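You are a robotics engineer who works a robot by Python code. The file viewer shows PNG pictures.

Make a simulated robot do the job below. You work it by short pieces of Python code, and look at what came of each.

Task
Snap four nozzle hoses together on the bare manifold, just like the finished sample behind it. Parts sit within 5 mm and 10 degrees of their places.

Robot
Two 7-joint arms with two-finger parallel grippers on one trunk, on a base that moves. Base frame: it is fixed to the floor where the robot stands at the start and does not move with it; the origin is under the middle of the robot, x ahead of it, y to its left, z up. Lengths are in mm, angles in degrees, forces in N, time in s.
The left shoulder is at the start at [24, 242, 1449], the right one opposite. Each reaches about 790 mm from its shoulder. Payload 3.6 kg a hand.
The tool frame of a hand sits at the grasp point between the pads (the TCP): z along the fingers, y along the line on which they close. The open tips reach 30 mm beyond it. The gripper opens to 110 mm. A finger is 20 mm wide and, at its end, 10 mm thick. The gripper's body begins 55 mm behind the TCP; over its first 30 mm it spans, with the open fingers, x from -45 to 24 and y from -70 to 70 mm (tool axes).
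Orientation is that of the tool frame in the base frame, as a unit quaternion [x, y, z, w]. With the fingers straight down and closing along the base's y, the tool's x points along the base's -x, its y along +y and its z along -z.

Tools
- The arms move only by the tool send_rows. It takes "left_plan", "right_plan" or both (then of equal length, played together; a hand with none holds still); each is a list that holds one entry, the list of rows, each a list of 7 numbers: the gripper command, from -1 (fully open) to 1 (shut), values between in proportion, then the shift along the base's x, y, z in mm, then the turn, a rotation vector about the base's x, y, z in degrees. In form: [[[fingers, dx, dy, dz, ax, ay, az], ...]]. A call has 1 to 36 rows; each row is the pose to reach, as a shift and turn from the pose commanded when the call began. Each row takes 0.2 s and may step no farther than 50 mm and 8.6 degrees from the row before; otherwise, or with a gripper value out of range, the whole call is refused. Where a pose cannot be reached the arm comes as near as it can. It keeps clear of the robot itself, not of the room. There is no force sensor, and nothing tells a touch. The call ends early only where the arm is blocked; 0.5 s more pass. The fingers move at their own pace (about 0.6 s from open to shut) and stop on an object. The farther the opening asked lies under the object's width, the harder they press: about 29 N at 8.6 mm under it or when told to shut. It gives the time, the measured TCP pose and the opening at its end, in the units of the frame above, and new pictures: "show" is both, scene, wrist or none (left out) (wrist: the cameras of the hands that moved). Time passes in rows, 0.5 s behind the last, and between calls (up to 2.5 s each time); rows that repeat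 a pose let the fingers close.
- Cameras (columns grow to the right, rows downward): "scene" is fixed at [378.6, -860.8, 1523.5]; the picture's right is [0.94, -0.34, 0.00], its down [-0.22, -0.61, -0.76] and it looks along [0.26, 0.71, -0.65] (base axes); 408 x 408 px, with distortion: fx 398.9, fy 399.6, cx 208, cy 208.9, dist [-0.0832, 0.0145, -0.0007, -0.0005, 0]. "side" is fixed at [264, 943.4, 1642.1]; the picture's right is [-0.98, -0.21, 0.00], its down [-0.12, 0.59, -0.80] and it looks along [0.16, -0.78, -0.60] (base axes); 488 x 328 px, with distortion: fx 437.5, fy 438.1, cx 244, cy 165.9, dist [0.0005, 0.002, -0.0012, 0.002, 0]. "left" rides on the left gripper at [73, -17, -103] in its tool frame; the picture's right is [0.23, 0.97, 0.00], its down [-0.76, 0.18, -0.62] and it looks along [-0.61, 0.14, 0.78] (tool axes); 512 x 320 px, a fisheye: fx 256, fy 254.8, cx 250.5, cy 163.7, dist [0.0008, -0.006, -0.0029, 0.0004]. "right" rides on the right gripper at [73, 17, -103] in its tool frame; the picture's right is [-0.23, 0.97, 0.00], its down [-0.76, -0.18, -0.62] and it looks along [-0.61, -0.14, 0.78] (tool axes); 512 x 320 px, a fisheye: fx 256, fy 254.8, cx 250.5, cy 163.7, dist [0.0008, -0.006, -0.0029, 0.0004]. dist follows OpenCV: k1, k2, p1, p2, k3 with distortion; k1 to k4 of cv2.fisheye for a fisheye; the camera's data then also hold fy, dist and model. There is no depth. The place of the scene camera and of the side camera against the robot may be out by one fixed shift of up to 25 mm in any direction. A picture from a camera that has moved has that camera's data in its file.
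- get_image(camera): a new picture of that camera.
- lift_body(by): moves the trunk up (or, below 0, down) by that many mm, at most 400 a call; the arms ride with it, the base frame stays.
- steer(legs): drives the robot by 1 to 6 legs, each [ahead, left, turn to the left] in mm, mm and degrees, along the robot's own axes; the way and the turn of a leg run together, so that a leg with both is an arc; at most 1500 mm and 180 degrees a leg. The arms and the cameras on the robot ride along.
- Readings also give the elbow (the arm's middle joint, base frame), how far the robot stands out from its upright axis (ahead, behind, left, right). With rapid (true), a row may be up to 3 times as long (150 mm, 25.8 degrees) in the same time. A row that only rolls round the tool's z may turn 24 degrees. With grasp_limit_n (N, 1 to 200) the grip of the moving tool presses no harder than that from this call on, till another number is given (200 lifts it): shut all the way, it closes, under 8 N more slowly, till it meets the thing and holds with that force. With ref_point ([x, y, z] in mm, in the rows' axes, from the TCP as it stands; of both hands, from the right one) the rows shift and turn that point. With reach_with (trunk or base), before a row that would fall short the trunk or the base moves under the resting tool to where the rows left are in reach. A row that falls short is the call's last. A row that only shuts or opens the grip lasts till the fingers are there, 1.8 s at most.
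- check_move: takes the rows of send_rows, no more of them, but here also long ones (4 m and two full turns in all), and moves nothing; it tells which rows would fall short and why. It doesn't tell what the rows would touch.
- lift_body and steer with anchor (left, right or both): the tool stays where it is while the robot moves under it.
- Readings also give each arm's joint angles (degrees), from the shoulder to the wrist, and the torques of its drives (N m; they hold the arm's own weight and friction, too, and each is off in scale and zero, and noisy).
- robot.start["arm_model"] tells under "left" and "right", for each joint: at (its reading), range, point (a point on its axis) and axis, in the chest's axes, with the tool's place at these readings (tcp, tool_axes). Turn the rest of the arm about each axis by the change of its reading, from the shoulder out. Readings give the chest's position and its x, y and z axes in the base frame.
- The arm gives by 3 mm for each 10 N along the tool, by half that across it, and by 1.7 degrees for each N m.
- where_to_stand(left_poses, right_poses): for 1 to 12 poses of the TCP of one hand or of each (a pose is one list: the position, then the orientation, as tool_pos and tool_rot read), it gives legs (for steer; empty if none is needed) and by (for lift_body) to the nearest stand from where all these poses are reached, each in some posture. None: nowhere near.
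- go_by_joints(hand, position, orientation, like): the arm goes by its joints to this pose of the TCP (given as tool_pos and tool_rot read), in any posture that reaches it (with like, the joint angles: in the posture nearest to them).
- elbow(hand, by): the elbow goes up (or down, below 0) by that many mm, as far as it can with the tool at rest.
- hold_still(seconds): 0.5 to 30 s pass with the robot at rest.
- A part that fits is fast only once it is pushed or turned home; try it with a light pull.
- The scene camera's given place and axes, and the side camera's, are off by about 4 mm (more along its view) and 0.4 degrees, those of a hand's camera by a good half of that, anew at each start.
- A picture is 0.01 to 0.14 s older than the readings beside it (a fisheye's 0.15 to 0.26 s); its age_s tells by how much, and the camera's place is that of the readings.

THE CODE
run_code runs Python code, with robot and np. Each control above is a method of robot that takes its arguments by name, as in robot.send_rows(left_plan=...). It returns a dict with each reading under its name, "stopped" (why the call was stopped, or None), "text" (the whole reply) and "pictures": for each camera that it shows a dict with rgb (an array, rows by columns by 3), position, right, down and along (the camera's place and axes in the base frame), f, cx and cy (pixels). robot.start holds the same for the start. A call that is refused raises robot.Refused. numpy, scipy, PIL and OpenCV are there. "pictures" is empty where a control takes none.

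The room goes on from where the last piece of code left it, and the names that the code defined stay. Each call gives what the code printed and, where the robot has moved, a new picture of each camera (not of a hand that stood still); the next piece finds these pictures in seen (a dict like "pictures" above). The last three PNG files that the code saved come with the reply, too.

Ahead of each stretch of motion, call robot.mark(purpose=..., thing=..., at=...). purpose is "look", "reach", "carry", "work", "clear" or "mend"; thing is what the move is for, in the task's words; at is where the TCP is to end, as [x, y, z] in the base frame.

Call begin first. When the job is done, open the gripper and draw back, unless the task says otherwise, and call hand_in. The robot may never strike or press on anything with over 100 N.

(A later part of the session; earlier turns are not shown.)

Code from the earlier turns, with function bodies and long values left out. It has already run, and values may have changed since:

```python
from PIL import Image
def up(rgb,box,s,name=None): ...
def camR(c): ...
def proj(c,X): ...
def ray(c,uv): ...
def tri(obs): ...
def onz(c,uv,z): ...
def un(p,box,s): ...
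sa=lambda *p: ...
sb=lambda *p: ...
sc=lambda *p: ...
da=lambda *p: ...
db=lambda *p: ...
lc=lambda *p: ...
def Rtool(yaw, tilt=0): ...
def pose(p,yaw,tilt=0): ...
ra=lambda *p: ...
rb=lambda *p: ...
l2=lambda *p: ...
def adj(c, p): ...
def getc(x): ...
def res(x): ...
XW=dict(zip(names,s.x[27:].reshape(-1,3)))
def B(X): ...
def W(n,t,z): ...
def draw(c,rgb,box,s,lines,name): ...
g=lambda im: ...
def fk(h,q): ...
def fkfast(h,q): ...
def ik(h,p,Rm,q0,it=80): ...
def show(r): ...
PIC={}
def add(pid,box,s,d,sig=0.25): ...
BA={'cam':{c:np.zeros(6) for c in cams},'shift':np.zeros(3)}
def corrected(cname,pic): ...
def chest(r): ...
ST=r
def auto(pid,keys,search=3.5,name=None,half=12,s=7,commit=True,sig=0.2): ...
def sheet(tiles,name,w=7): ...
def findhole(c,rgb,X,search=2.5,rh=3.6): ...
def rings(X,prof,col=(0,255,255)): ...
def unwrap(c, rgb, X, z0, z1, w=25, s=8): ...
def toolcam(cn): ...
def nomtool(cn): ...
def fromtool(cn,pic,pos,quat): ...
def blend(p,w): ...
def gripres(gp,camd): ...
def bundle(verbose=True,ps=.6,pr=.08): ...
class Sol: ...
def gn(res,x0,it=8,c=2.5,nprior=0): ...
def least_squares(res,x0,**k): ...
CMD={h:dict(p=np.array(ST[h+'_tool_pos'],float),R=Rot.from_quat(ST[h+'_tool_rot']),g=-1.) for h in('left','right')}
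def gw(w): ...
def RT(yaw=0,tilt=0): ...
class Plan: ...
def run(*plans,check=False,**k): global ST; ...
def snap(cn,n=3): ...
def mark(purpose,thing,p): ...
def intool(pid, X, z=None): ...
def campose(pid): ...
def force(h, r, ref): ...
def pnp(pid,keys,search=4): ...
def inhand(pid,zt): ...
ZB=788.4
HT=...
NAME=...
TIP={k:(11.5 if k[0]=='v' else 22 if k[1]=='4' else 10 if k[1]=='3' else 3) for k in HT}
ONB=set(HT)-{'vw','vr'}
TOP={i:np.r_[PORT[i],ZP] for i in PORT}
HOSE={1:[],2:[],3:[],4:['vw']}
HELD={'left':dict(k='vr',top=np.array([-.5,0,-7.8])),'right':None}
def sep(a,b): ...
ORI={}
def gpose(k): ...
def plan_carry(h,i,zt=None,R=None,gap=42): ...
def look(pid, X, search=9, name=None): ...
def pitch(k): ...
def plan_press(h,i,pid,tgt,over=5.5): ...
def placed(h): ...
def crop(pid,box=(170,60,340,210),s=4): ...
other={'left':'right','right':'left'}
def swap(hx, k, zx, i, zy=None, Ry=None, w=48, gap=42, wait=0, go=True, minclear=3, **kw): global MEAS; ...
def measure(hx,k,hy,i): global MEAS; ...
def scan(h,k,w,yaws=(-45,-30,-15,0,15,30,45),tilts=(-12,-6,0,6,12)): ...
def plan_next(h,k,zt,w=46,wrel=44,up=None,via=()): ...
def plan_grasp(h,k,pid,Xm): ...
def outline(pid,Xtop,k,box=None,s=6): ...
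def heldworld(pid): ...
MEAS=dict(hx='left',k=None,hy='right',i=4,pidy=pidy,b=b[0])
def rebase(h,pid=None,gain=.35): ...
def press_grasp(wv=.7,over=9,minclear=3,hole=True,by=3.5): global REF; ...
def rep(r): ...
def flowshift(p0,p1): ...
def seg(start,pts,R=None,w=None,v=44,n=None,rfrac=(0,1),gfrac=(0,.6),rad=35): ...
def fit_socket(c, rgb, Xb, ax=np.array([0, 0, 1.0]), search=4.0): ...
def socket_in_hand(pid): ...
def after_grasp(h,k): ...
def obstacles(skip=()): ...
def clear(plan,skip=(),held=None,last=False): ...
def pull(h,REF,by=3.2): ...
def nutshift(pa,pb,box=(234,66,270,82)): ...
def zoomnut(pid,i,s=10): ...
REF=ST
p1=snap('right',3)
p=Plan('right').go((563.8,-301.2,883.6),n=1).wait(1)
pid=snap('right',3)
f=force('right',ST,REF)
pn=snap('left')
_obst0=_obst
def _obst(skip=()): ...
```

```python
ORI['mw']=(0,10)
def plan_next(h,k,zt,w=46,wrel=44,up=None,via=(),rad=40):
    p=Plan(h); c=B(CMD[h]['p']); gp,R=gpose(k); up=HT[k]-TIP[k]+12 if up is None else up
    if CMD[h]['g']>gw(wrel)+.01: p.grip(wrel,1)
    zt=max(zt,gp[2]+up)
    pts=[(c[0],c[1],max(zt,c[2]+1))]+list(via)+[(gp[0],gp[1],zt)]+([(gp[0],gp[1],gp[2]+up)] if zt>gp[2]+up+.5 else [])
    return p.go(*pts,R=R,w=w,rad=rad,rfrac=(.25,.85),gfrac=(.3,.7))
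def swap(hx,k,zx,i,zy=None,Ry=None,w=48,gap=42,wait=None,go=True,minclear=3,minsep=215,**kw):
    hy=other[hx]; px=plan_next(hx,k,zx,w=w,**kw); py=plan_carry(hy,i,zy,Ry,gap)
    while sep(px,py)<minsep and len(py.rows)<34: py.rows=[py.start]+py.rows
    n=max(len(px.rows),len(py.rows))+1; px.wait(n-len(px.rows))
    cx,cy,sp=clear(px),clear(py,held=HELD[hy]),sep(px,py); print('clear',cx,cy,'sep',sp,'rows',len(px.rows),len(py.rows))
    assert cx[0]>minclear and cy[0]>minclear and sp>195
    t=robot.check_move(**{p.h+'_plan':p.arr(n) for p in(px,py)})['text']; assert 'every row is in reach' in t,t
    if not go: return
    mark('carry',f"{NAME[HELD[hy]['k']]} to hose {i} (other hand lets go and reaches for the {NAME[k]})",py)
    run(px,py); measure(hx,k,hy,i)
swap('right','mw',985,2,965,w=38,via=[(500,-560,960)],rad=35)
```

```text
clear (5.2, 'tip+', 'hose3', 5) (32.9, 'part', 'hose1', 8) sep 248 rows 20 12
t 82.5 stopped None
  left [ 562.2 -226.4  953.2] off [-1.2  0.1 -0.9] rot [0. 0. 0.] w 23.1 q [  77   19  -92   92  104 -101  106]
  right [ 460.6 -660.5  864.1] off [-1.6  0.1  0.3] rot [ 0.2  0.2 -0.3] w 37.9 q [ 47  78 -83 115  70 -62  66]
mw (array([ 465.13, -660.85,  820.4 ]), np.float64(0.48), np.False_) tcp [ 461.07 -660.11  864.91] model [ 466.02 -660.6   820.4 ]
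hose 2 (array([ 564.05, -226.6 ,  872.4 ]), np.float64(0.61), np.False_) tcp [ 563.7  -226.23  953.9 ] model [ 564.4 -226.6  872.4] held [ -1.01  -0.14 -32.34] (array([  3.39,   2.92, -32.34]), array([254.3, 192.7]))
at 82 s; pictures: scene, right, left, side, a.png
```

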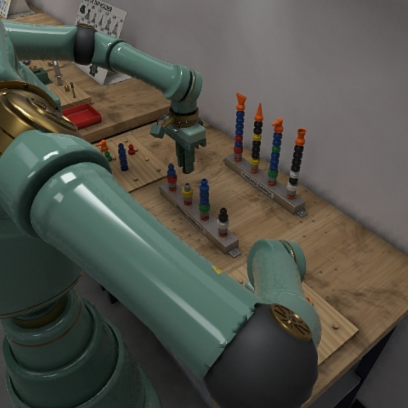

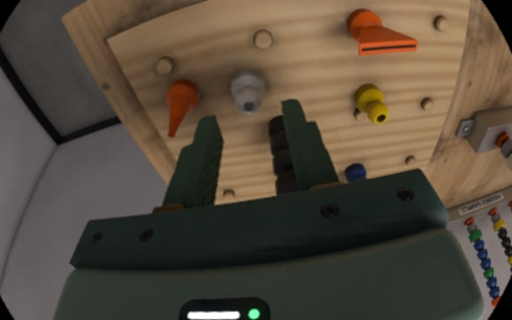

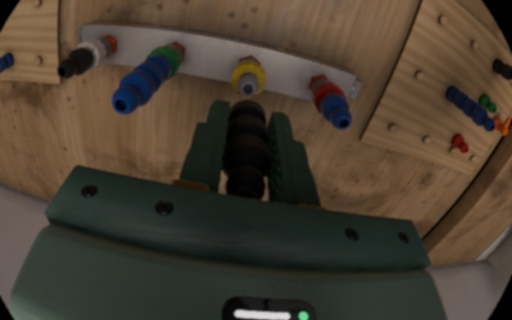

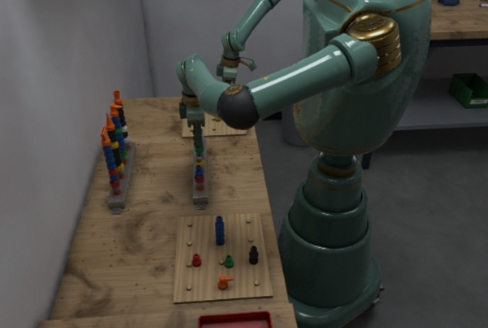

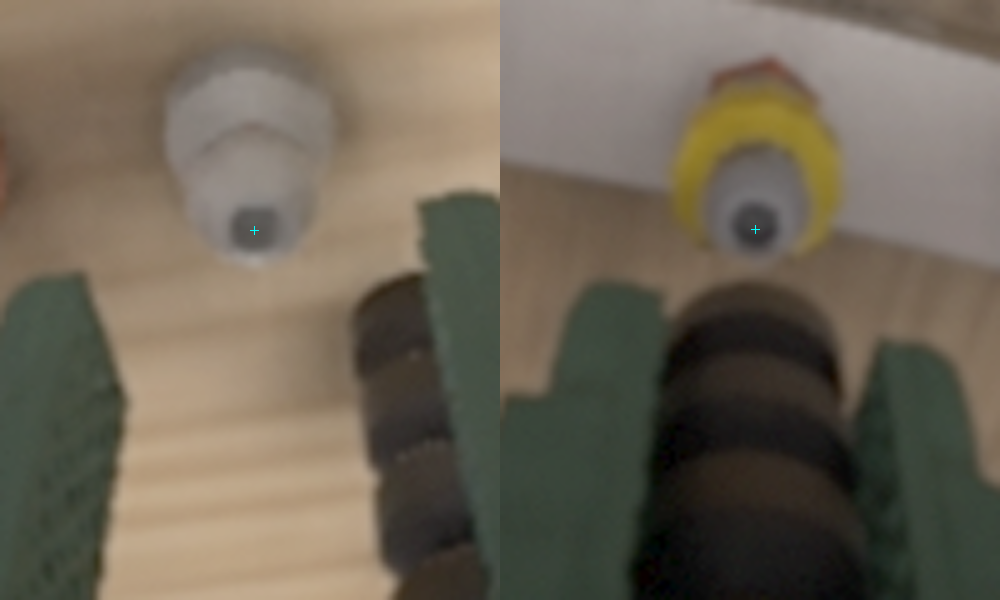

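```python
def plan_enter(h,i,pid,tgt):
    H=HELD[h]; rebase(h,pid); c=B(CMD[h]['p']); R=CMD[h]['R']; top=B(R.apply(H['top']))
    seat=np.array([tgt[0],tgt[1],TOP[i][2]+pitch(H['k'])])-top; H['seat']=seat; H['i']=i
    p=Plan(h); D=c[2]-seat[2]
    for j,f in enumerate((.15,.45,.75,.94,1)):
        u=min(1,(j+1)/3); p.rows.append((W(c[0]+(seat[0]-c[0])*u,c[1]+(seat[1]-c[1])*u,c[2]-(D-10)*f),R,CMD[h]['g']))
    return p
def enter_grasp(wv=.7,minclear=3,wrap=None):
    M=MEAS; hx,hy=M['hx'],M['hy']; plans=[]
    py=plan_enter(hy,M['i'],M['pidy'],M['b']*wv+TOP[M['i']]*(1-wv)); plans.append(py); cy=clear(py,[M['i']]); assert cy[0]>minclear,cy
    if M['k']:
        px=plan_grasp(hx,M['k'],M['pidx'],M['a']); plans.append(px); cx=clear(px,[M['k']]); print('clear',cx,cy); assert cx[0]>minclear
    else: py.wait(1)
    mark('carry',f"{NAME[HELD[hy]['k']]} onto the ball of hose {M['i']}"+(f" (other hand grips the {NAME[M['k']]})" if M['k'] else ''),py)
    run(*plans); ims=[]
    if M['k']:
        after_grasp(hx,M['k']); pg=[p for p in PIC if p.startswith(hx)][-1]; ims.append(outline(pg,heldworld(pg),M['k']))
    return ims
def press(h,over=8):
    global REF
    H=HELD[h]; REF=ST; pid=snap(h,2); z=campose(pid); c=B(CMD[h]['p']); off=z-c; H['off']=off; R=CMD[h]['R']
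    xy=c[:2]-.4*off[:2]; zs=H['seat'][2]-.6*off[2]; print('entered: tcp',z,'off',off)
    assert off[2]<3.5,'may be on the rim'
    p=Plan(h); p.rows=[(W(xy[0],xy[1],zs+d),R,1.) for d in(4,-2.5,-over)]
    mark('work',f"{NAME[H['k']]}: press home on hose {H['i']}",p); run(p)
def pull(h):
    H=HELD[h]; p0=snap(h,2); z0=campose(p0); f0=force(h,ST,REF); c=B(CMD[h]['p']); R=CMD[h]['R']; H['p0']=p0
    n1=z0[2]+.4-.6*H['off'][2]; n2=c[2]+f0[2]/2.3; neutral=.65*n1+.35*np.clip(n2,n1-3,n1+2)
    print('pressed: tcp',z0,'expected seat',H['seat'],'cmd',c[2].round(1),'force',f0,'neutral',round(n1,1),round(n2,1))
    if not(-4.5<z0[2]-H['seat'][2]<2.5) or z0[2]-c[2]<3: print('NOT AS EXPECTED'); return False
    z=neutral+2.2; p=Plan(h); p.rows=[(W(c[0],c[1],zz),R,1.) for zz in(neutral-1.5,z,z)]
    for it in range(3):
        mark('work',NAME[H['k']]+': light pull to test the snap',p); run(p)
        pid=snap(h,2); z1=campose(pid); d=flowshift(p0,pid); f1=force(h,ST,REF); rise=z1[2]-z0[2]
        print('pulled: cmd',round(z,1),'tcp',z1,'rise',rise.round(1),'flow',d,'force',f1); H['pid']=pid; H['z']=(z0[2]+z1[2])/2
        if rise>2.4 or d[0][2]>2: return False
        if f1[2]<-4.5 and rise<1.6 or z-z1[2]+.6*H['off'][2]>2.6: return True
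        z+=1.2; p=Plan(h); p.rows=[(W(c[0],c[1],z),R,1.)]*2
    return False
def step(over=8,wv=.7):
    hy=MEAS['hy']; ims=enter_grasp(wv); press(hy,over); ok=pull(hy); print('fast:',ok)
    ims.append(crop(snap(hy))); Image.fromarray(np.hstack(ims)).save('a.png')
    if ok: placed(hy)
step()
```

```text
clear (6.2, 'tip-', 'cone', 3) (32.7, 'body', 'hose3', 5)
t 84.6 stopped None
  left [ 561.1 -227.4  910.8] off [-2.  -0.9  0.7] rot [0. 0. 0.] w 23.1 q [ 72  18 -92  88  98 -97 103]
  right [ 461.6 -660.8  821.1] off [ 0.3  0.  -1.7] rot [ 0.2  0.2 -0.3] w 21.7 q [ 44  73 -84 108  65 -57  65]
held mw tcp [ 462.05 -659.79  822.09] top in tool [-4.16 -4.6   2.45] guess [-2.73 -1.06  2.2 ] fit 1.25 w 21.7 bore [-2.59  0.51  2.45]
entered: tcp [ 561.17 -227.34  910.8 ] off [-1.98 -0.88  0.74]
t 85.5 stopped None
  left [ 561.9 -225.9  901.7] off [-2.   0.2 10.1] rot [ 0.1 -0.2  0. ] w 23.1 q [ 71  17 -92  87  96 -96 101]
  right [ 460.8 -660.8  822.9] off [-0.5  0.   0.1] rot [ 0.2  0.1 -0.3] w 21.7 q [ 44  73 -84 108  65 -57  65]
pressed: tcp [ 562.6  -225.34  901.17] expected seat [ 563.15 -226.46  900.06] cmd 891.6 force [-1.5  2.8 23.1] neutral 901.1 901.7
t 86.3 stopped None
  left [ 563.  -226.4  902.7] off [-0.9 -0.3 -0.8] rot [0.  0.1 0. ] w 23.1 q [ 71  17 -92  87  97 -96 101]
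  right [ 462.3 -659.5  821.4] off [ 1.   1.4 -1.4] rot [ 0.2  0.2 -0.3] w 21.7 q [ 44  73 -84 108  65 -57  65]
pulled: cmd 903.5 tcp [ 563.35 -226.51  902.03] rise 0.9 flow (array([-0.99,  0.35,  0.91]), 150) force [-0.6 -3.4 -4.1]
t 86.8 stopped None
  left [ 563.  -226.4  902.7] off [-0.9 -0.3 -2. ] rot [0.  0.1 0. ] w 23.1 q [ 71  17 -92  87  97 -96 101]
  right [ 462.4 -659.6  821.4] off [ 1.1  1.2 -1.4] rot [ 0.2  0.2 -0.3] w 21.7 q [ 44  73 -84 108  65 -57  65]
pulled: cmd 904.7 tcp [ 563.3  -226.49  902.03] rise 0.9 flow (array([-0.84,  0.45,  0.97]), 150) force [-1.1 -3.1 -5.6]
fast: True
hose 2 ['vy', 'k3'] top measured 933.9 nominal 932.4
at 87 s; pictures: scene, right, left, side, a.png
```

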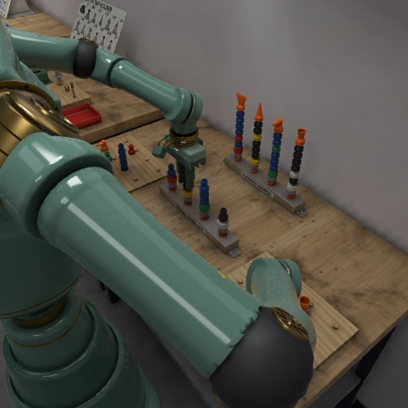

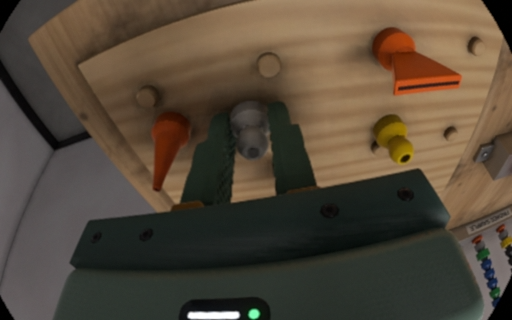

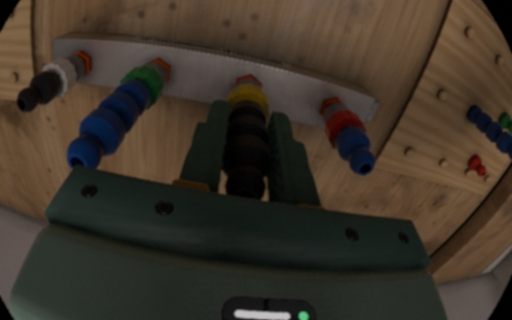

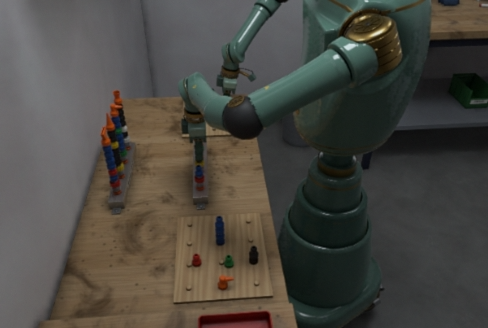

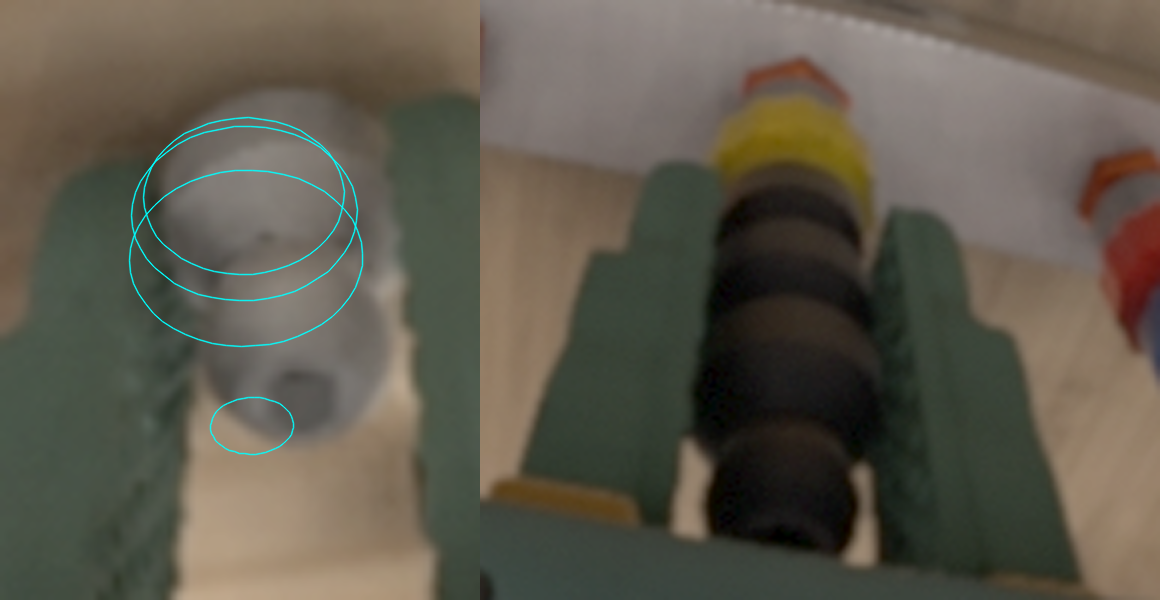

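```python
pn=snap('right',4); print(inhand(pn,2.2),campose(pn))
HELD['right']['top']=np.r_[inhand(pn,2.2)[0]]
def after_grasp(h,k):
    pid=snap(h); R=CMD[h]['R']; tcp=campose(pid); tcp[2]=.65*tcp[2]+.35*B(CMD[h]['p'])[2]
    guess=R.inv().apply(W(*(B(XW[k])*[1,1,0]+[0,0,ZB+HT[k]]-tcp))); HELD[h]=dict(k=k,top=guess); ONB.discard(k)
    X,e=socket_in_hand(pid); ax=R.inv().apply([0,0,1.]); d=nomtool(h)['position']-X; d-=ax*(d@ax); d/=np.linalg.norm(d)
    s=X-.8*d+ax*HT[k]; bore=inhand(pid,guess[2])[0]; usebore=HT[k] in(32,52) and k not in('cone','fan','flare','elbow')
    top=s if e<.25 and not usebore else (s+bore)/2 if e<.25 else bore if usebore else guess*[1,0,1]
    HELD[h]['top']=top
    print('held',k,'tcp',tcp,'top in tool',top,'guess',guess,'socket',s,'fit',round(e,2),'bore',bore,'w',ST[h+'_width'])
Image.fromarray(outline(pn,heldworld(pn),'mw',s=8)).save('a.png')
scan('left','mr',44,yaws=(-15,0,15),tilts=(0,))
```

```text
(array([-2.32,  0.46,  2.2 ]), array([253.2, 152.3])) [ 462.56 -659.32  821.86]
mr tilt 0 -15:9.2(tip+,peg) 0:13.9(tip+,peg) 15:16.6(tip-,peg)
at 87 s; pictures: a.png
```

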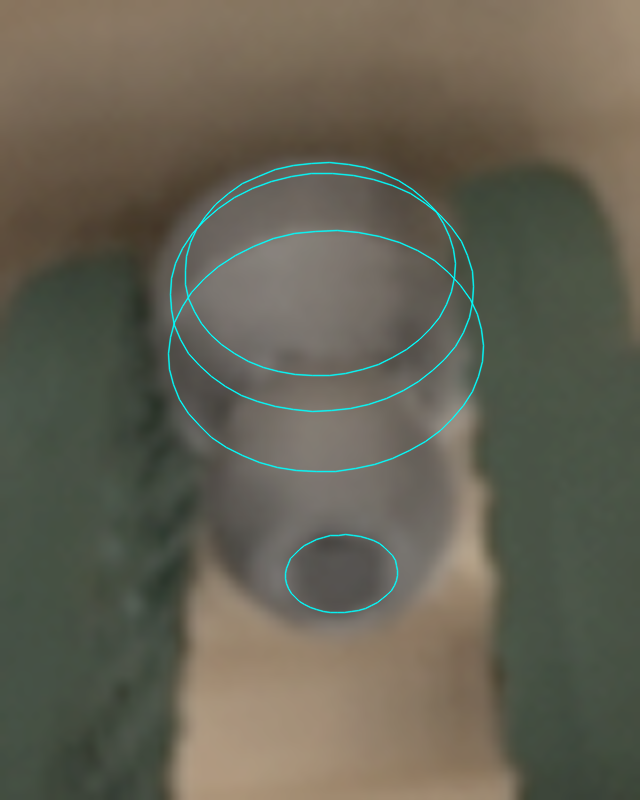

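```python
HELD['right']['top']=np.array([-2.3,-.3,2.2])
swap('left','mr',980,4,960,w=44,gap=42,via=[(575,20,965)])
```

```text
clear (4.9, 'tip-', 'hose2', 4) (10.7, 'body', 'k4', 1) sep 424 rows 18 14
t 90.5 stopped None
  left [577.5 108.6 862.9] off [ 0.6 -2.2  0.5] rot [-0.1  0.1  0. ] w 44.2 q [ 62  57 -84  84  96 -80  52]
  right [ 564.  -376.6  966.9] off [ 2.5 -0.7 -1.3] rot [ 0.2  0.2 -0.3] w 21.7 q [  70   31  -84  107   93 -106  109]
mr (array([576.45, 111.67, 820.4 ]), np.float64(0.59), np.False_) tcp [577.42 109.14 863.3 ] model [576.87 110.85 820.4 ]
hose 4 (array([ 565.09, -375.82,  892.4 ]), np.float64(0.96), np.False_) tcp [ 564.75 -375.7   966.91] model [ 564.2 -376.2  892.4] held [-2.3 -0.3  2.2] (array([-1.8 ,  0.21,  2.2 ]), array([252.5, 151.6]))
at 91 s; pictures: scene, right, left, side, a.png
```

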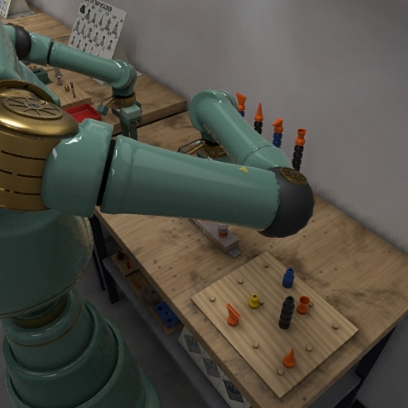

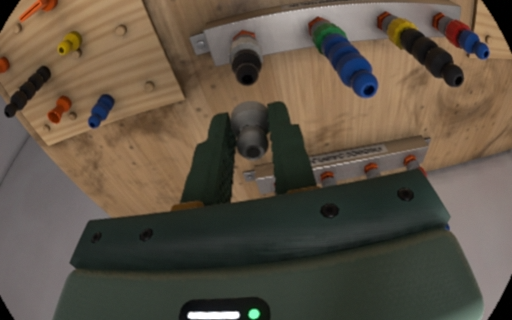

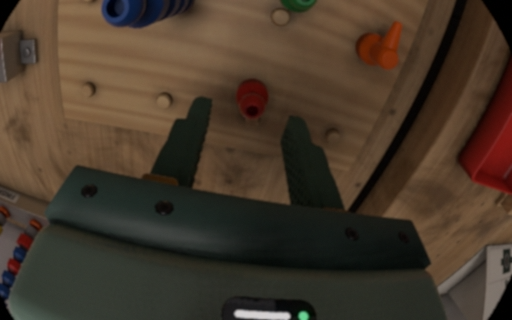

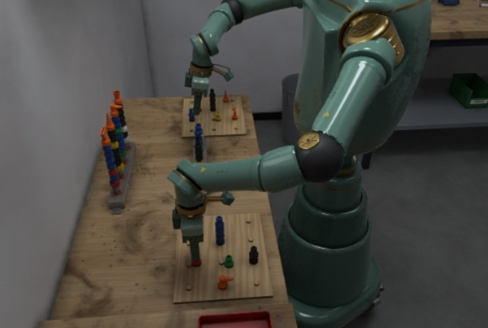

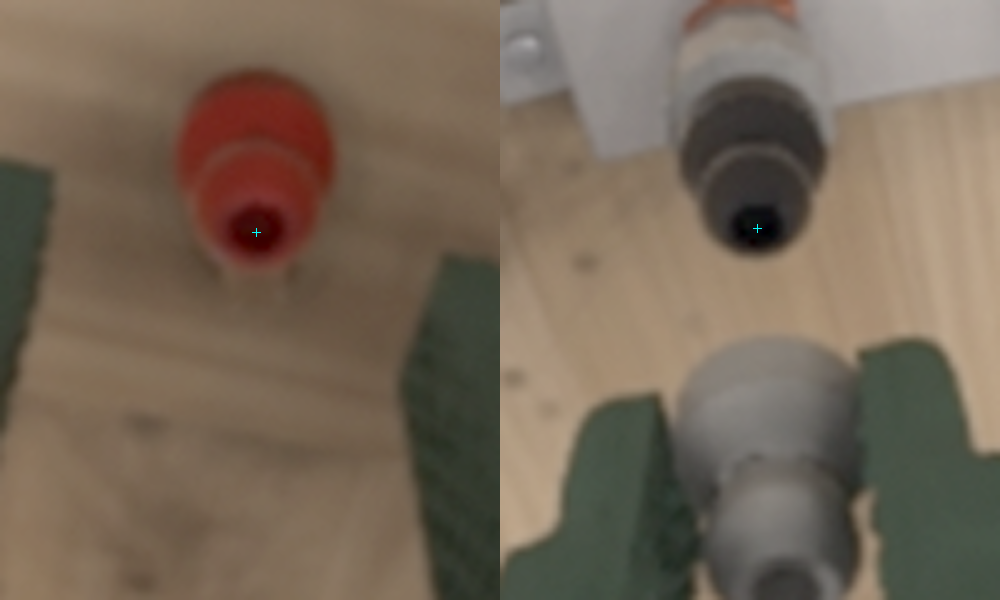

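```python
X,e=socket_in_hand(MEAS['pidy']); ax=CMD['right']['R'].inv().apply([0,0,1.]); print(X+ax*32,e)
HELD['right']['top']=np.array([-2.0,-.2,2.2])
step()
```

```text
[-1.16  0.17  2.  ] 0.05832790123180659
clear (5.5, 'tip+', 'peg', 6) (33.2, 'f+', 'hose3', 5)
t 92.7 stopped None
  left [575.  110.1 822.5] off [-1.4 -1.6  1.1] rot [-0.1  0.1  0. ] w 22.5 q [ 57  53 -84  78  93 -74  48]
  right [ 563.6 -374.9  923.4] off [ 1.2  0.9 -0.8] rot [ 0.2  0.2 -0.3] w 21.7 q [  66   30  -84  103   85 -101  105]
held mr tcp [575.63 109.95 821.63] top in tool [-0.23 -0.36  1.23] guess [-0.83  1.72  1.23] socket [-0.73 -0.31  1.23] fit 0.08 bore [ 0.28 -0.42  1.23] w 22.5
entered: tcp [ 563.9  -375.07  924.41] off [1.43 0.66 0.19]
t 93.6 stopped None
  left [574.7 110.  821.8] off [-1.8 -1.7  0.4] rot [-0.1  0.   0. ] w 22.5 q [ 57  53 -84  78  93 -74  48]
  right [ 560.4 -376.3  912.8] off [-1.5 -0.3  6.7] rot [ 0.1 -0.  -0.1] w 21.7 q [  64   29  -85  102   83 -100  104]
pressed: tcp [ 561.36 -375.43  913.7 ] expected seat [ 562.47 -375.74  914.22] cmd 906.1 force [-3.3 -4.8 20.8] neutral 914.0 915.1
t 94.4 stopped None
  left [576.5 111.3 822.1] off [ 0.1 -0.4  0.7] rot [-0.1  0.1  0. ] w 22.5 q [ 57  53 -84  78  93 -74  48]
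  right [ 560.8 -376.2  915. ] off [-1.1 -0.2 -1.6] rot [ 0.3  0.4 -0. ] w 21.7 q [  64   30  -85  103   84 -100  104]
pulled: cmd 916.6 tcp [ 561.29 -375.71  915.08] rise 1.4 flow (array([-0.63, -1.08,  0.98]), 150) force [-5.4 -2.5 -1.3]
t 94.9 stopped None
  left [576.8 111.2 822. ] off [ 0.4 -0.5  0.6] rot [0.  0.1 0. ] w 22.5 q [ 57  53 -84  78  93 -74  48]
  right [ 560.9 -376.2  915. ] off [-1.  -0.2 -2.8] rot [0.3 0.4 0.1] w 21.3 q [  64   30  -85  103   84 -100  104]
pulled: cmd 917.8 tcp [ 560.94 -375.29  915.39] rise 1.7 flow (array([-0.34, -0.94,  1.19]), 150) force [-3.7 -0.7 -4.5]
t 95.4 stopped None
  left [576.9 111.1 821.9] off [ 0.4 -0.6  0.5] rot [-0.1  0.1  0. ] w 22.5 q [ 57  53 -84  78  93 -74  48]
  right [ 560.9 -376.2  915. ] off [-1.  -0.2 -4. ] rot [0.3 0.6 0.1] w 21.3 q [  64   30  -85  103   84 -100  104]
pulled: cmd 919.0 tcp [ 560.87 -375.39  915.35] rise 1.6 flow (array([-0.38, -1.28,  1.11]), 150) force [-3.9 -1.3 -5.3]
fast: True
hose 4 ['vw', 'k1', 'mw'] top measured 912.7 nominal 912.4
at 95 s; pictures: scene, right, left, side, a.png
```

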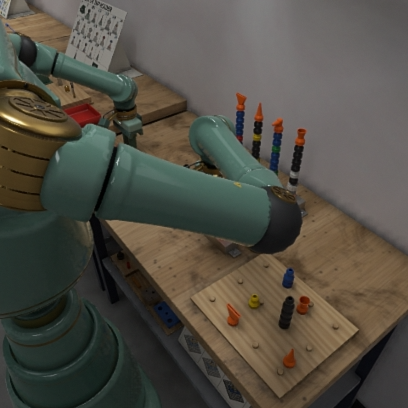

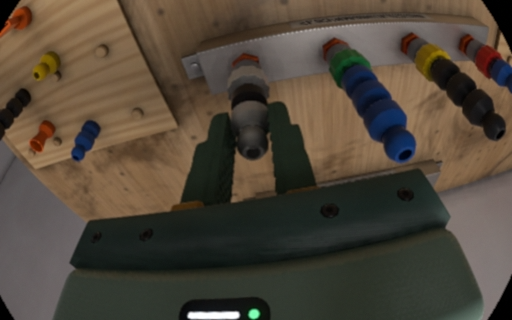

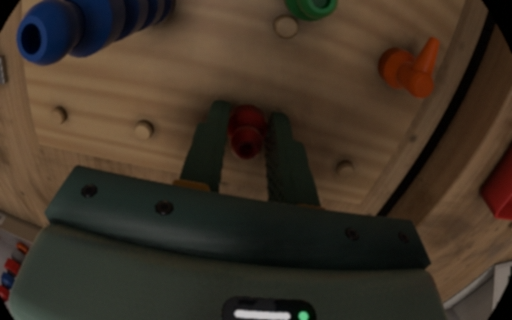

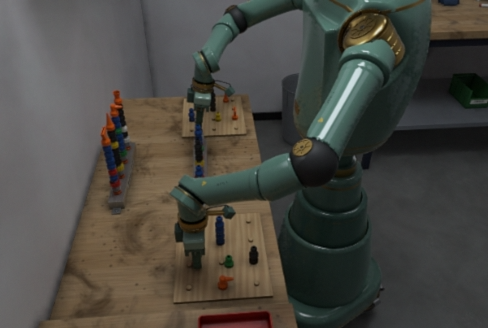

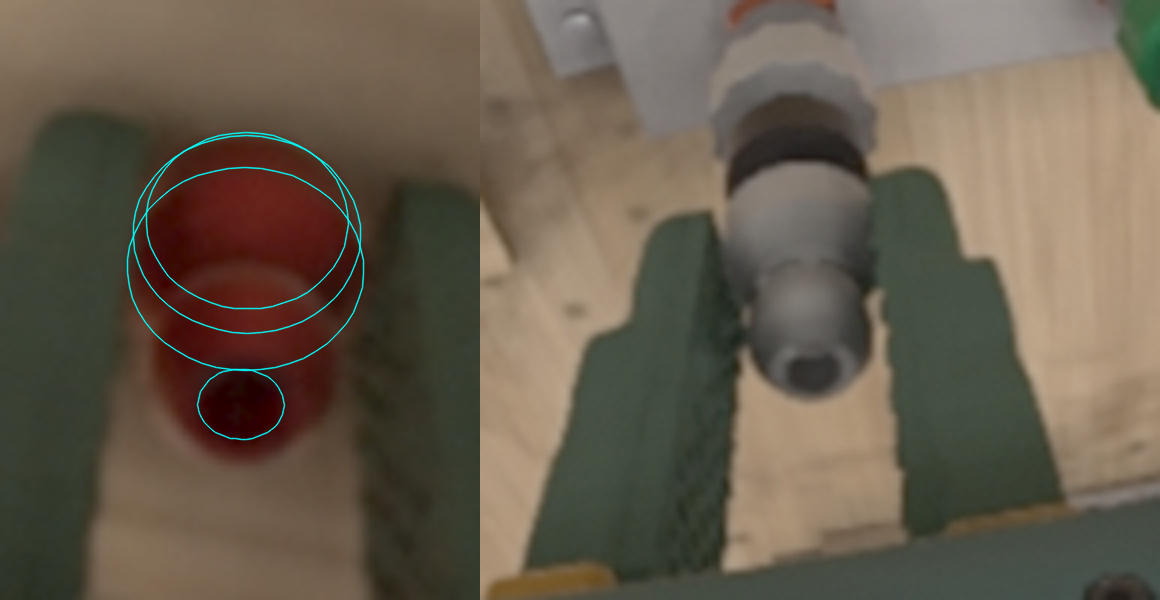

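```python
def pull(h):
    H=HELD[h]; p0=snap(h,2); z0=campose(p0); f0=force(h,ST,REF); c=B(CMD[h]['p']); R=CMD[h]['R']; H['p0']=p0
    n1=z0[2]+.6-.6*H['off'][2]; n2=c[2]+f0[2]/2.3; neutral=.65*n1+.35*np.clip(n2,n1-3,n1+2)
    print('pressed: tcp',z0,'expected seat',H['seat'],'cmd',c[2].round(1),'force',f0,'neutral',round(n1,1),round(n2,1))
    if not(-4.5<z0[2]-H['seat'][2]<2.5) or z0[2]-c[2]<3: print('NOT AS EXPECTED'); return False
    z=neutral+2.7; p=Plan(h); p.rows=[(W(c[0],c[1],zz),R,1.) for zz in(neutral-1.5,z,z)]
    for it in range(3):
        mark('work',NAME[H['k']]+': light pull to test the snap',p); run(p)
        pid=snap(h,2); z1=campose(pid); d=flowshift(p0,pid); f1=force(h,ST,REF); rise=z1[2]-z0[2]
        print('pulled: cmd',round(z,1),'tcp',z1,'rise',rise.round(1),'flow',d,'force',f1); H['pid']=pid; H['z']=(z0[2]+z1[2])/2
        if rise>2.6 or d[0][2]>2.2: return False
        if f1[2]<-4 and rise<1.8 or z-z1[2]+.6*H['off'][2]>2.3: return True
        z+=1.2; p=Plan(h); p.rows=[(W(c[0],c[1],z),R,1.)]*2
    return False
scan('right','my',44,yaws=(-15,0,15),tilts=(0,))
swap('right','my',965,1,960,w=44,gap=44)
```

```text
my tilt 0 -15:0.0(body,k4) 0:0.0(body,k4) 15:0.0(body,k4)
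clear (7.9, 'tip-', 'hose4', 2) (25.5, 'cam', 'b4', 1) sep 422 rows 14 13
t 98.3 stopped None
  left [ 564.9 -151.   970.9] off [0.2 0.5 1.3] rot [0.  0.1 0. ] w 22.5 q [  78   31  -90  101  106 -101  101]
  right [ 494.9 -568.9  862.5] off [-1.4 -1.   0.1] rot [-0.1  0.2 -0.1] w 43.5 q [ 54  59 -82 109  85 -85  78]
my (array([ 496.45, -567.65,  820.4 ]), np.float64(0.44), np.False_) tcp [ 495.25 -568.43  862.51] model [ 496.31 -567.95  820.4 ]
hose 1 (array([ 565.49, -150.99,  892.4 ]), np.float64(0.53), np.False_) tcp [ 565.07 -151.27  970.63] model [ 565.  -151.8  892.4] held [-0.23 -0.36  1.23] (array([-0.81, -0.18,  1.23]), array([245.8, 150.1]))
at 98 s; pictures: scene, right, left, side, a.png
```

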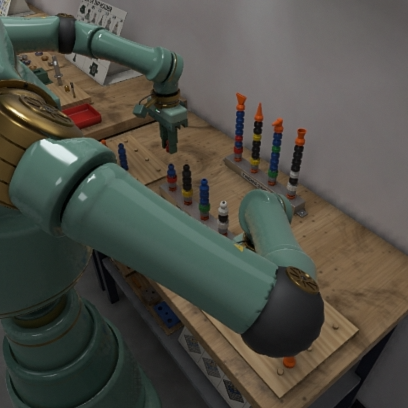

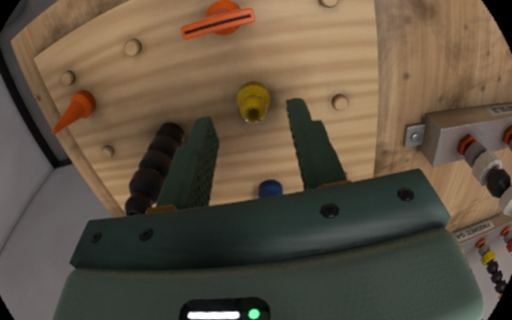

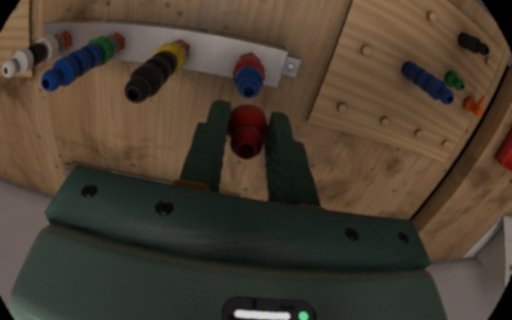

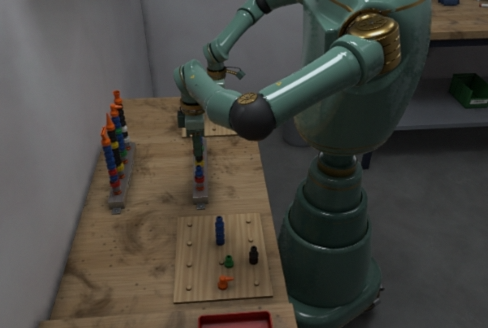

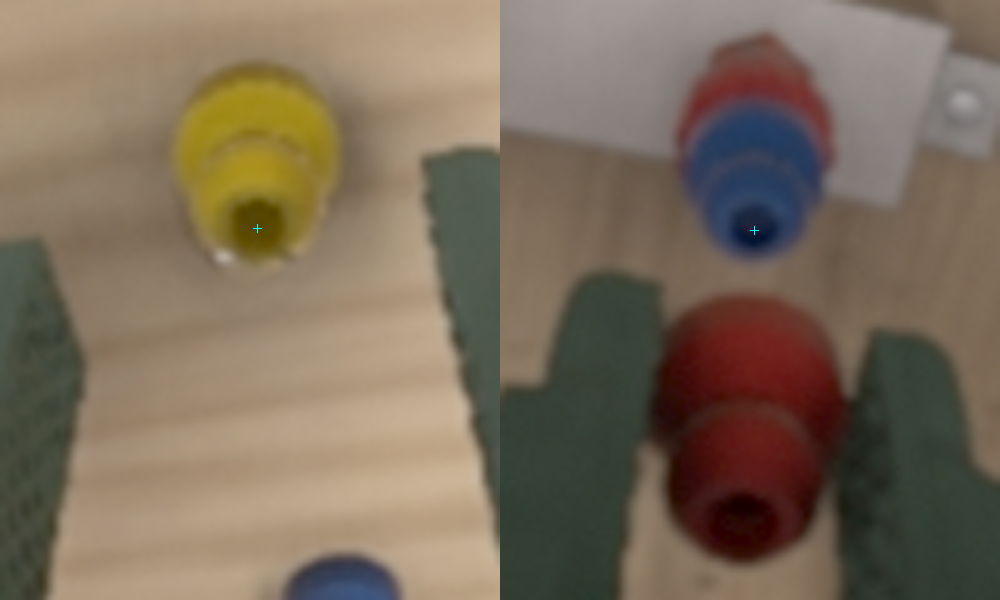

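```python
ct=adj(nomtool('right'),BA['cam']['right']); pid=MEAS['pidx']
L=[]
for y in(-70,-60,-55,55,60,70): L.append(([[25,y,-55],[25,y,-70],[25,y,-85]],(255,0,0) if abs(y)==70 else (255,255,0) if abs(y)==60 else (0,255,255)))
L.append(([[25,y,-55] for y in range(-70,71,5)],(255,0,255)))
draw(ct,g(PIC[pid][1]['rgb']),(30,120,500,320),2.8,L,'a.png')
# the left gripper as the scene camera sees it
ps=snap('scene',4); c=corrected(*PIC[ps]); p=W(*campose(MEAS['pidy'])); R=CMD['left']['R']
def boxlines(lo,hi,col):
    out=[]
    for z in(lo[2],hi[2]): out.append(([p+R.apply(v) for v in([lo[0],lo[1],z],[hi[0],lo[1],z],[hi[0],hi[1],z],[lo[0],hi[1],z],[lo[0],lo[1],z])],col))
    return out
draw(c,g(PIC[ps][1]['rgb']),(130,80,210,160),12,boxlines([-45,-70,-55],[25,70,-55],(255,0,0))+boxlines([-10,-11,30],[10,11,30],(0,255,255)),'b.png');
```

```text
at 98 s; pictures: a.png, b.png
```

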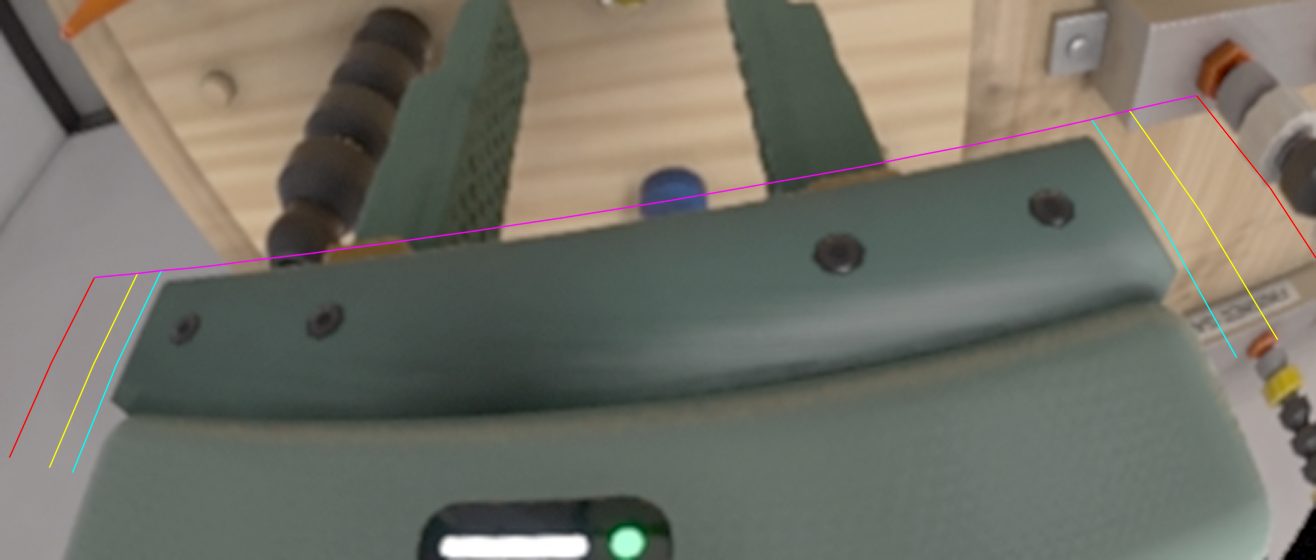

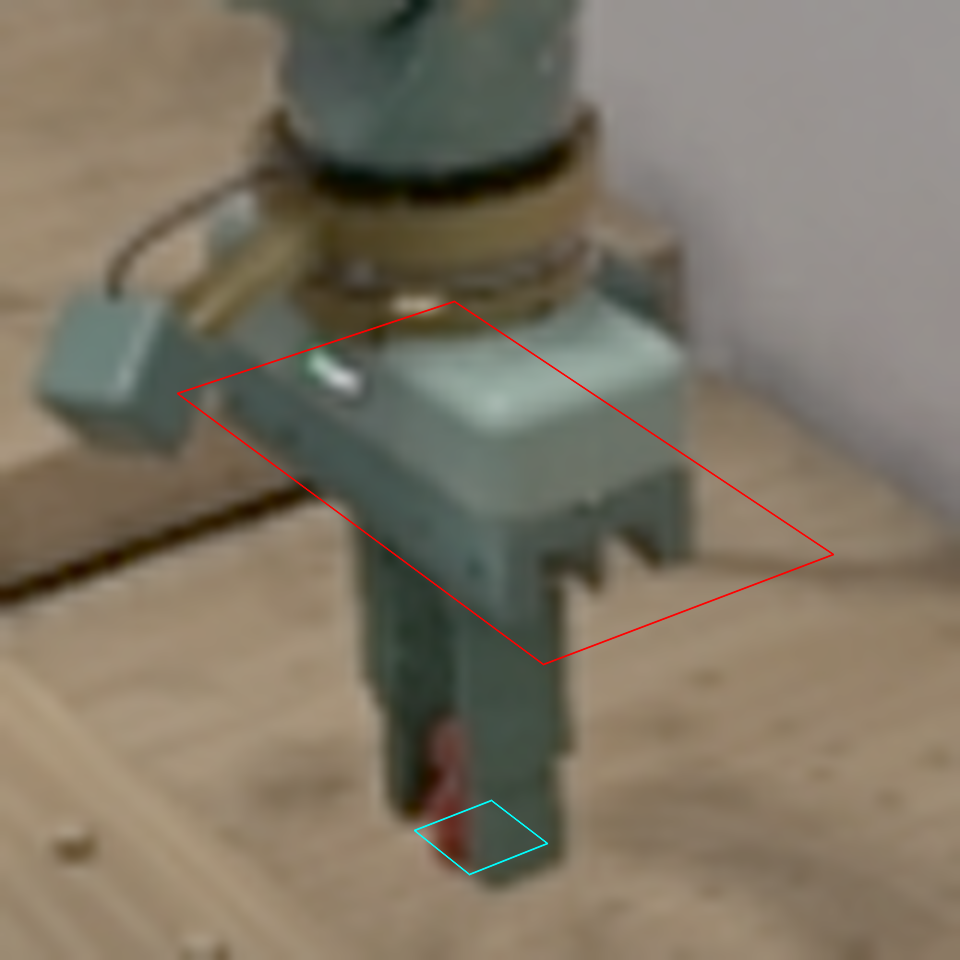

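```python
def _clear(plan,skip=(),held=None,last=False):
    ob=obstacles(skip); C=np.array([W(*o[1:4]) for o in ob]); rad=np.array([o[4] for o in ob]); th=np.linspace(0,2*np.pi,16,endpoint=False)
    P=(C[:,None,:]+rad[:,None,None]*np.stack([np.cos(th),np.sin(th),0*th],1)).reshape(-1,3); best=(1e9,)
    rows=[plan.start]+plan.rows; sg=1 if plan.h=='right' else -1
    for i in range(1,len(rows)):
        for u in((1,) if last else (.25,.5,.75,1)):
            p=rows[i-1][0]*(1-u)+rows[i][0]*u; R=rows[i][1].as_matrix(); w=max(55*(1-rows[i][2]),22)/2
            Q=(P-p)@R
            bx={'tip+':([-10,w,0],[10,w+11,30]),'tip-':([-10,-w-11,0],[10,-w,30]),'f+':([-11,w,-55],[11,w+16.5,4]),'f-':([-11,-w-16.5,-55],[11,-w,4]),'body':([-45,-57,-140],[25,57,-55]),'cam':([45,17*sg-30,-135],[100,17*sg+30,-80])}
            if held: bx['part']=([-12,-12,held['top'][2]],[12,12,held['top'][2]+HT[held['k']]])
            for nm,(lo,hi) in bx.items():
                d=np.linalg.norm(np.maximum(0,np.maximum(np.array(lo)-Q,Q-np.array(hi))),axis=1); j=d.argmin()
                if d[j]<best[0]: best=(float(round(d[j],1)),nm,ob[j//16][0],i)
    return best
HELD['left']['top']=np.array([-.6,-.3,1.2])
step()
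```

```text
clear (3.2, 'tip-', 'peg', 8) (34.3, 'f-', 'hose2', 5)
t 100.5 stopped None
  left [ 563.4 -151.3  922.7] off [-1.4 -0.4 -0.9] rot [-0.1  0.1  0. ] w 22.5 q [ 73  30 -91  97  99 -96  98]
  right [ 496.5 -567.7  821.8] off [ 0.1 -0.   0.4] rot [-0.1  0.2 -0.1] w 22.4 q [ 50  55 -83 102  81 -80  74]
held my tcp [ 497.23 -567.42  822.09] top in tool [ 2.13 -0.04  1.69] guess [ 0.78 -0.23  1.69] socket [1.94 0.1  1.69] fit 0.06 bore [ 2.33 -0.18  1.69] w 22.4
entered: tcp [ 564.07 -151.02  922.3 ] off [-0.68 -0.09 -1.3 ]
t 101.6 stopped None
  left [ 563.5 -150.4  912.9] off [-1.5  0.5  6.5] rot [-0.  -0.2 -0.2] w 22.6 q [ 71  30 -91  96  97 -95  96]
  right [ 494.8 -568.   821.4] off [-1.7 -0.3  0. ] rot [-0.1  0.1 -0.1] w 22.4 q [ 50  55 -83 102  80 -79  74]
pressed: tcp [ 563.41 -150.64  912.79] expected seat [ 564.75 -150.93  913.6 ] cmd 906.4 force [ 0.6  0.6 16.5] neutral 914.2 913.6
t 102.2 stopped None
  left [ 564.  -151.9  913.2] off [-1.  -1.  -3.5] rot [-0.2  0.1 -0.3] w 22.5 q [ 72  30 -91  96  98 -95  96]
  right [ 496.4 -569.2  822.2] off [-0.1 -1.5  0.8] rot [-0.1  0.2 -0.1] w 22.4 q [ 50  56 -83 102  81 -80  74]
pulled: cmd 916.7 tcp [ 564.17 -151.99  913.18] rise 0.4 flow (array([ 0.51,  0.07, -0.22]), 125) force [-1.1 -2.7 -5.1]
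fast: True
hose 1 ['vr', 'b1', 'mr'] top measured 911.8 nominal 912.4
at 102 s; pictures: scene, right, left, side, a.png
```

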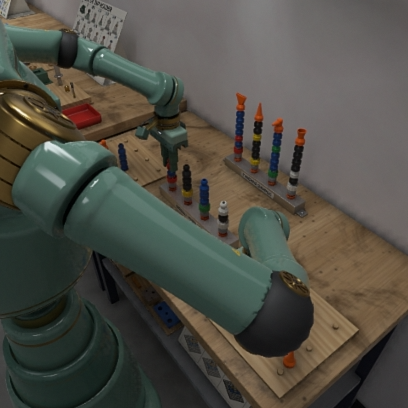

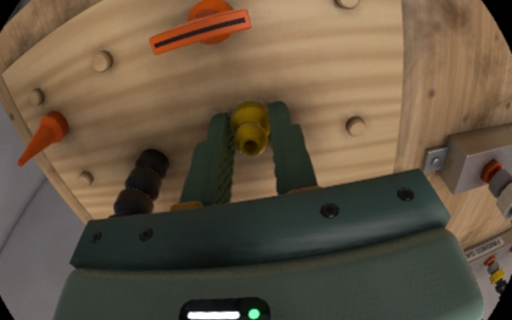

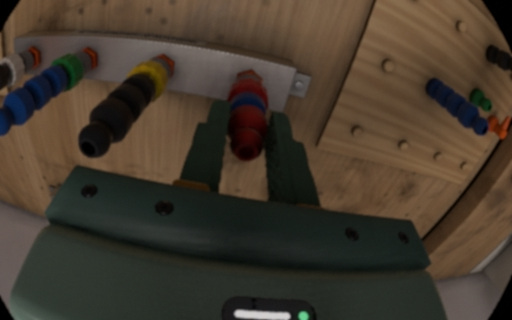

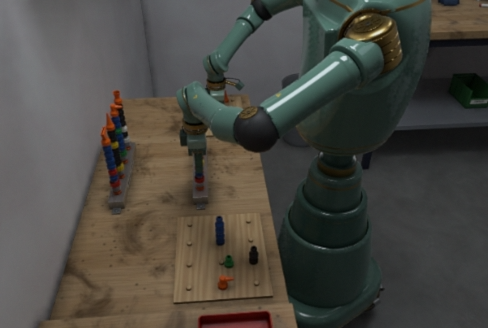

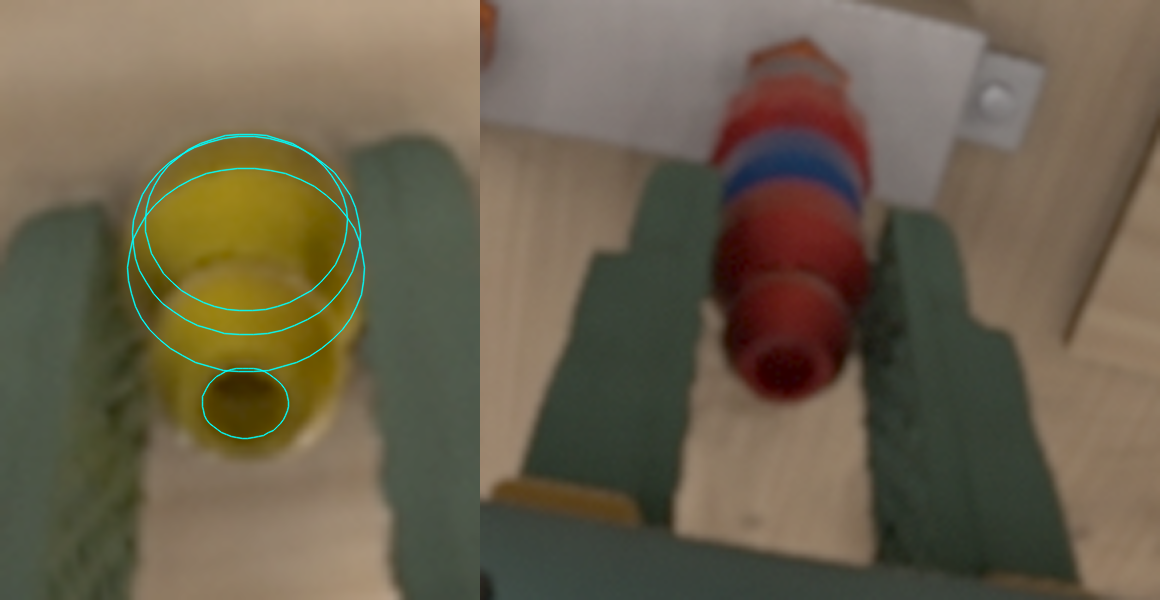

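```python
NOZ=('cone','fan','flare','elbow')
def refresh_held(h,pid):
    H=HELD[h]; k=H['k']; R=CMD[h]['R']; X,e=socket_in_hand(pid); ax=R.inv().apply([0,0,1.]); d=nomtool(h)['position']-X; d-=ax*(d@ax); d/=np.linalg.norm(d)
    s=X-.8*d+ax*HT[k]; est=[H['top']]
    if e<.2 and np.linalg.norm(s-H['top'])<3: est+=[s]
    if HT[k] in(32,52) and k not in NOZ:
        b=inhand(pid,H['top'][2])[0]
        if np.linalg.norm(b-H['top'])<3: est+=[b]
    print('in hand',[x.round(1) for x in est],'fit',round(e,2)); H['top']=np.mean(est,0)
_measure=measure
def measure(hx,k,hy,i):
    _measure(hx,k,hy,i); refresh_held(hy,MEAS['pidy'])
swap('left','b4',965,2,1000,w=46,gap=44)
```

```text
clear (7.2, 'tip-', 'hose1', 2) (10.3, 'body', 'k4', 1) sep 277 rows 18 17
t 106.0 stopped None
  left [515.3  45.5 922.3] off [-0.1 -0.1 -0.1] rot [-0.1  0.4 -0.2] w 45.7 q [ 68  64 -88 111  97 -88  75]
  right [ 566.6 -225.7 1010. ] off [ 0.   0.9 -0.1] rot [-0.  -0.  -0.1] w 22.4 q [  80    3  -86   81  112 -110  113]
b4 (array([516.08,  45.55, 880.4 ]), np.float64(0.59), np.False_) tcp [515.6   46.26 922.76] model [515.39  45.66 880.4 ]
hose 2 (array([ 565.55, -225.71,  932.4 ]), np.float64(0.76), np.False_) tcp [ 566.58 -224.79 1010.  ] model [ 564.4 -226.6  932.4] held [ 2.13 -0.04  1.69] (array([ 2.21, -0.21,  1.69]), array([249.9, 146.1]))
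in hand [array([ 2.1, -0. ,  1.7]), array([ 2.2, -0.2,  1.7])] fit 0.96
at 106 s; pictures: scene, right, left, side, a.png
```

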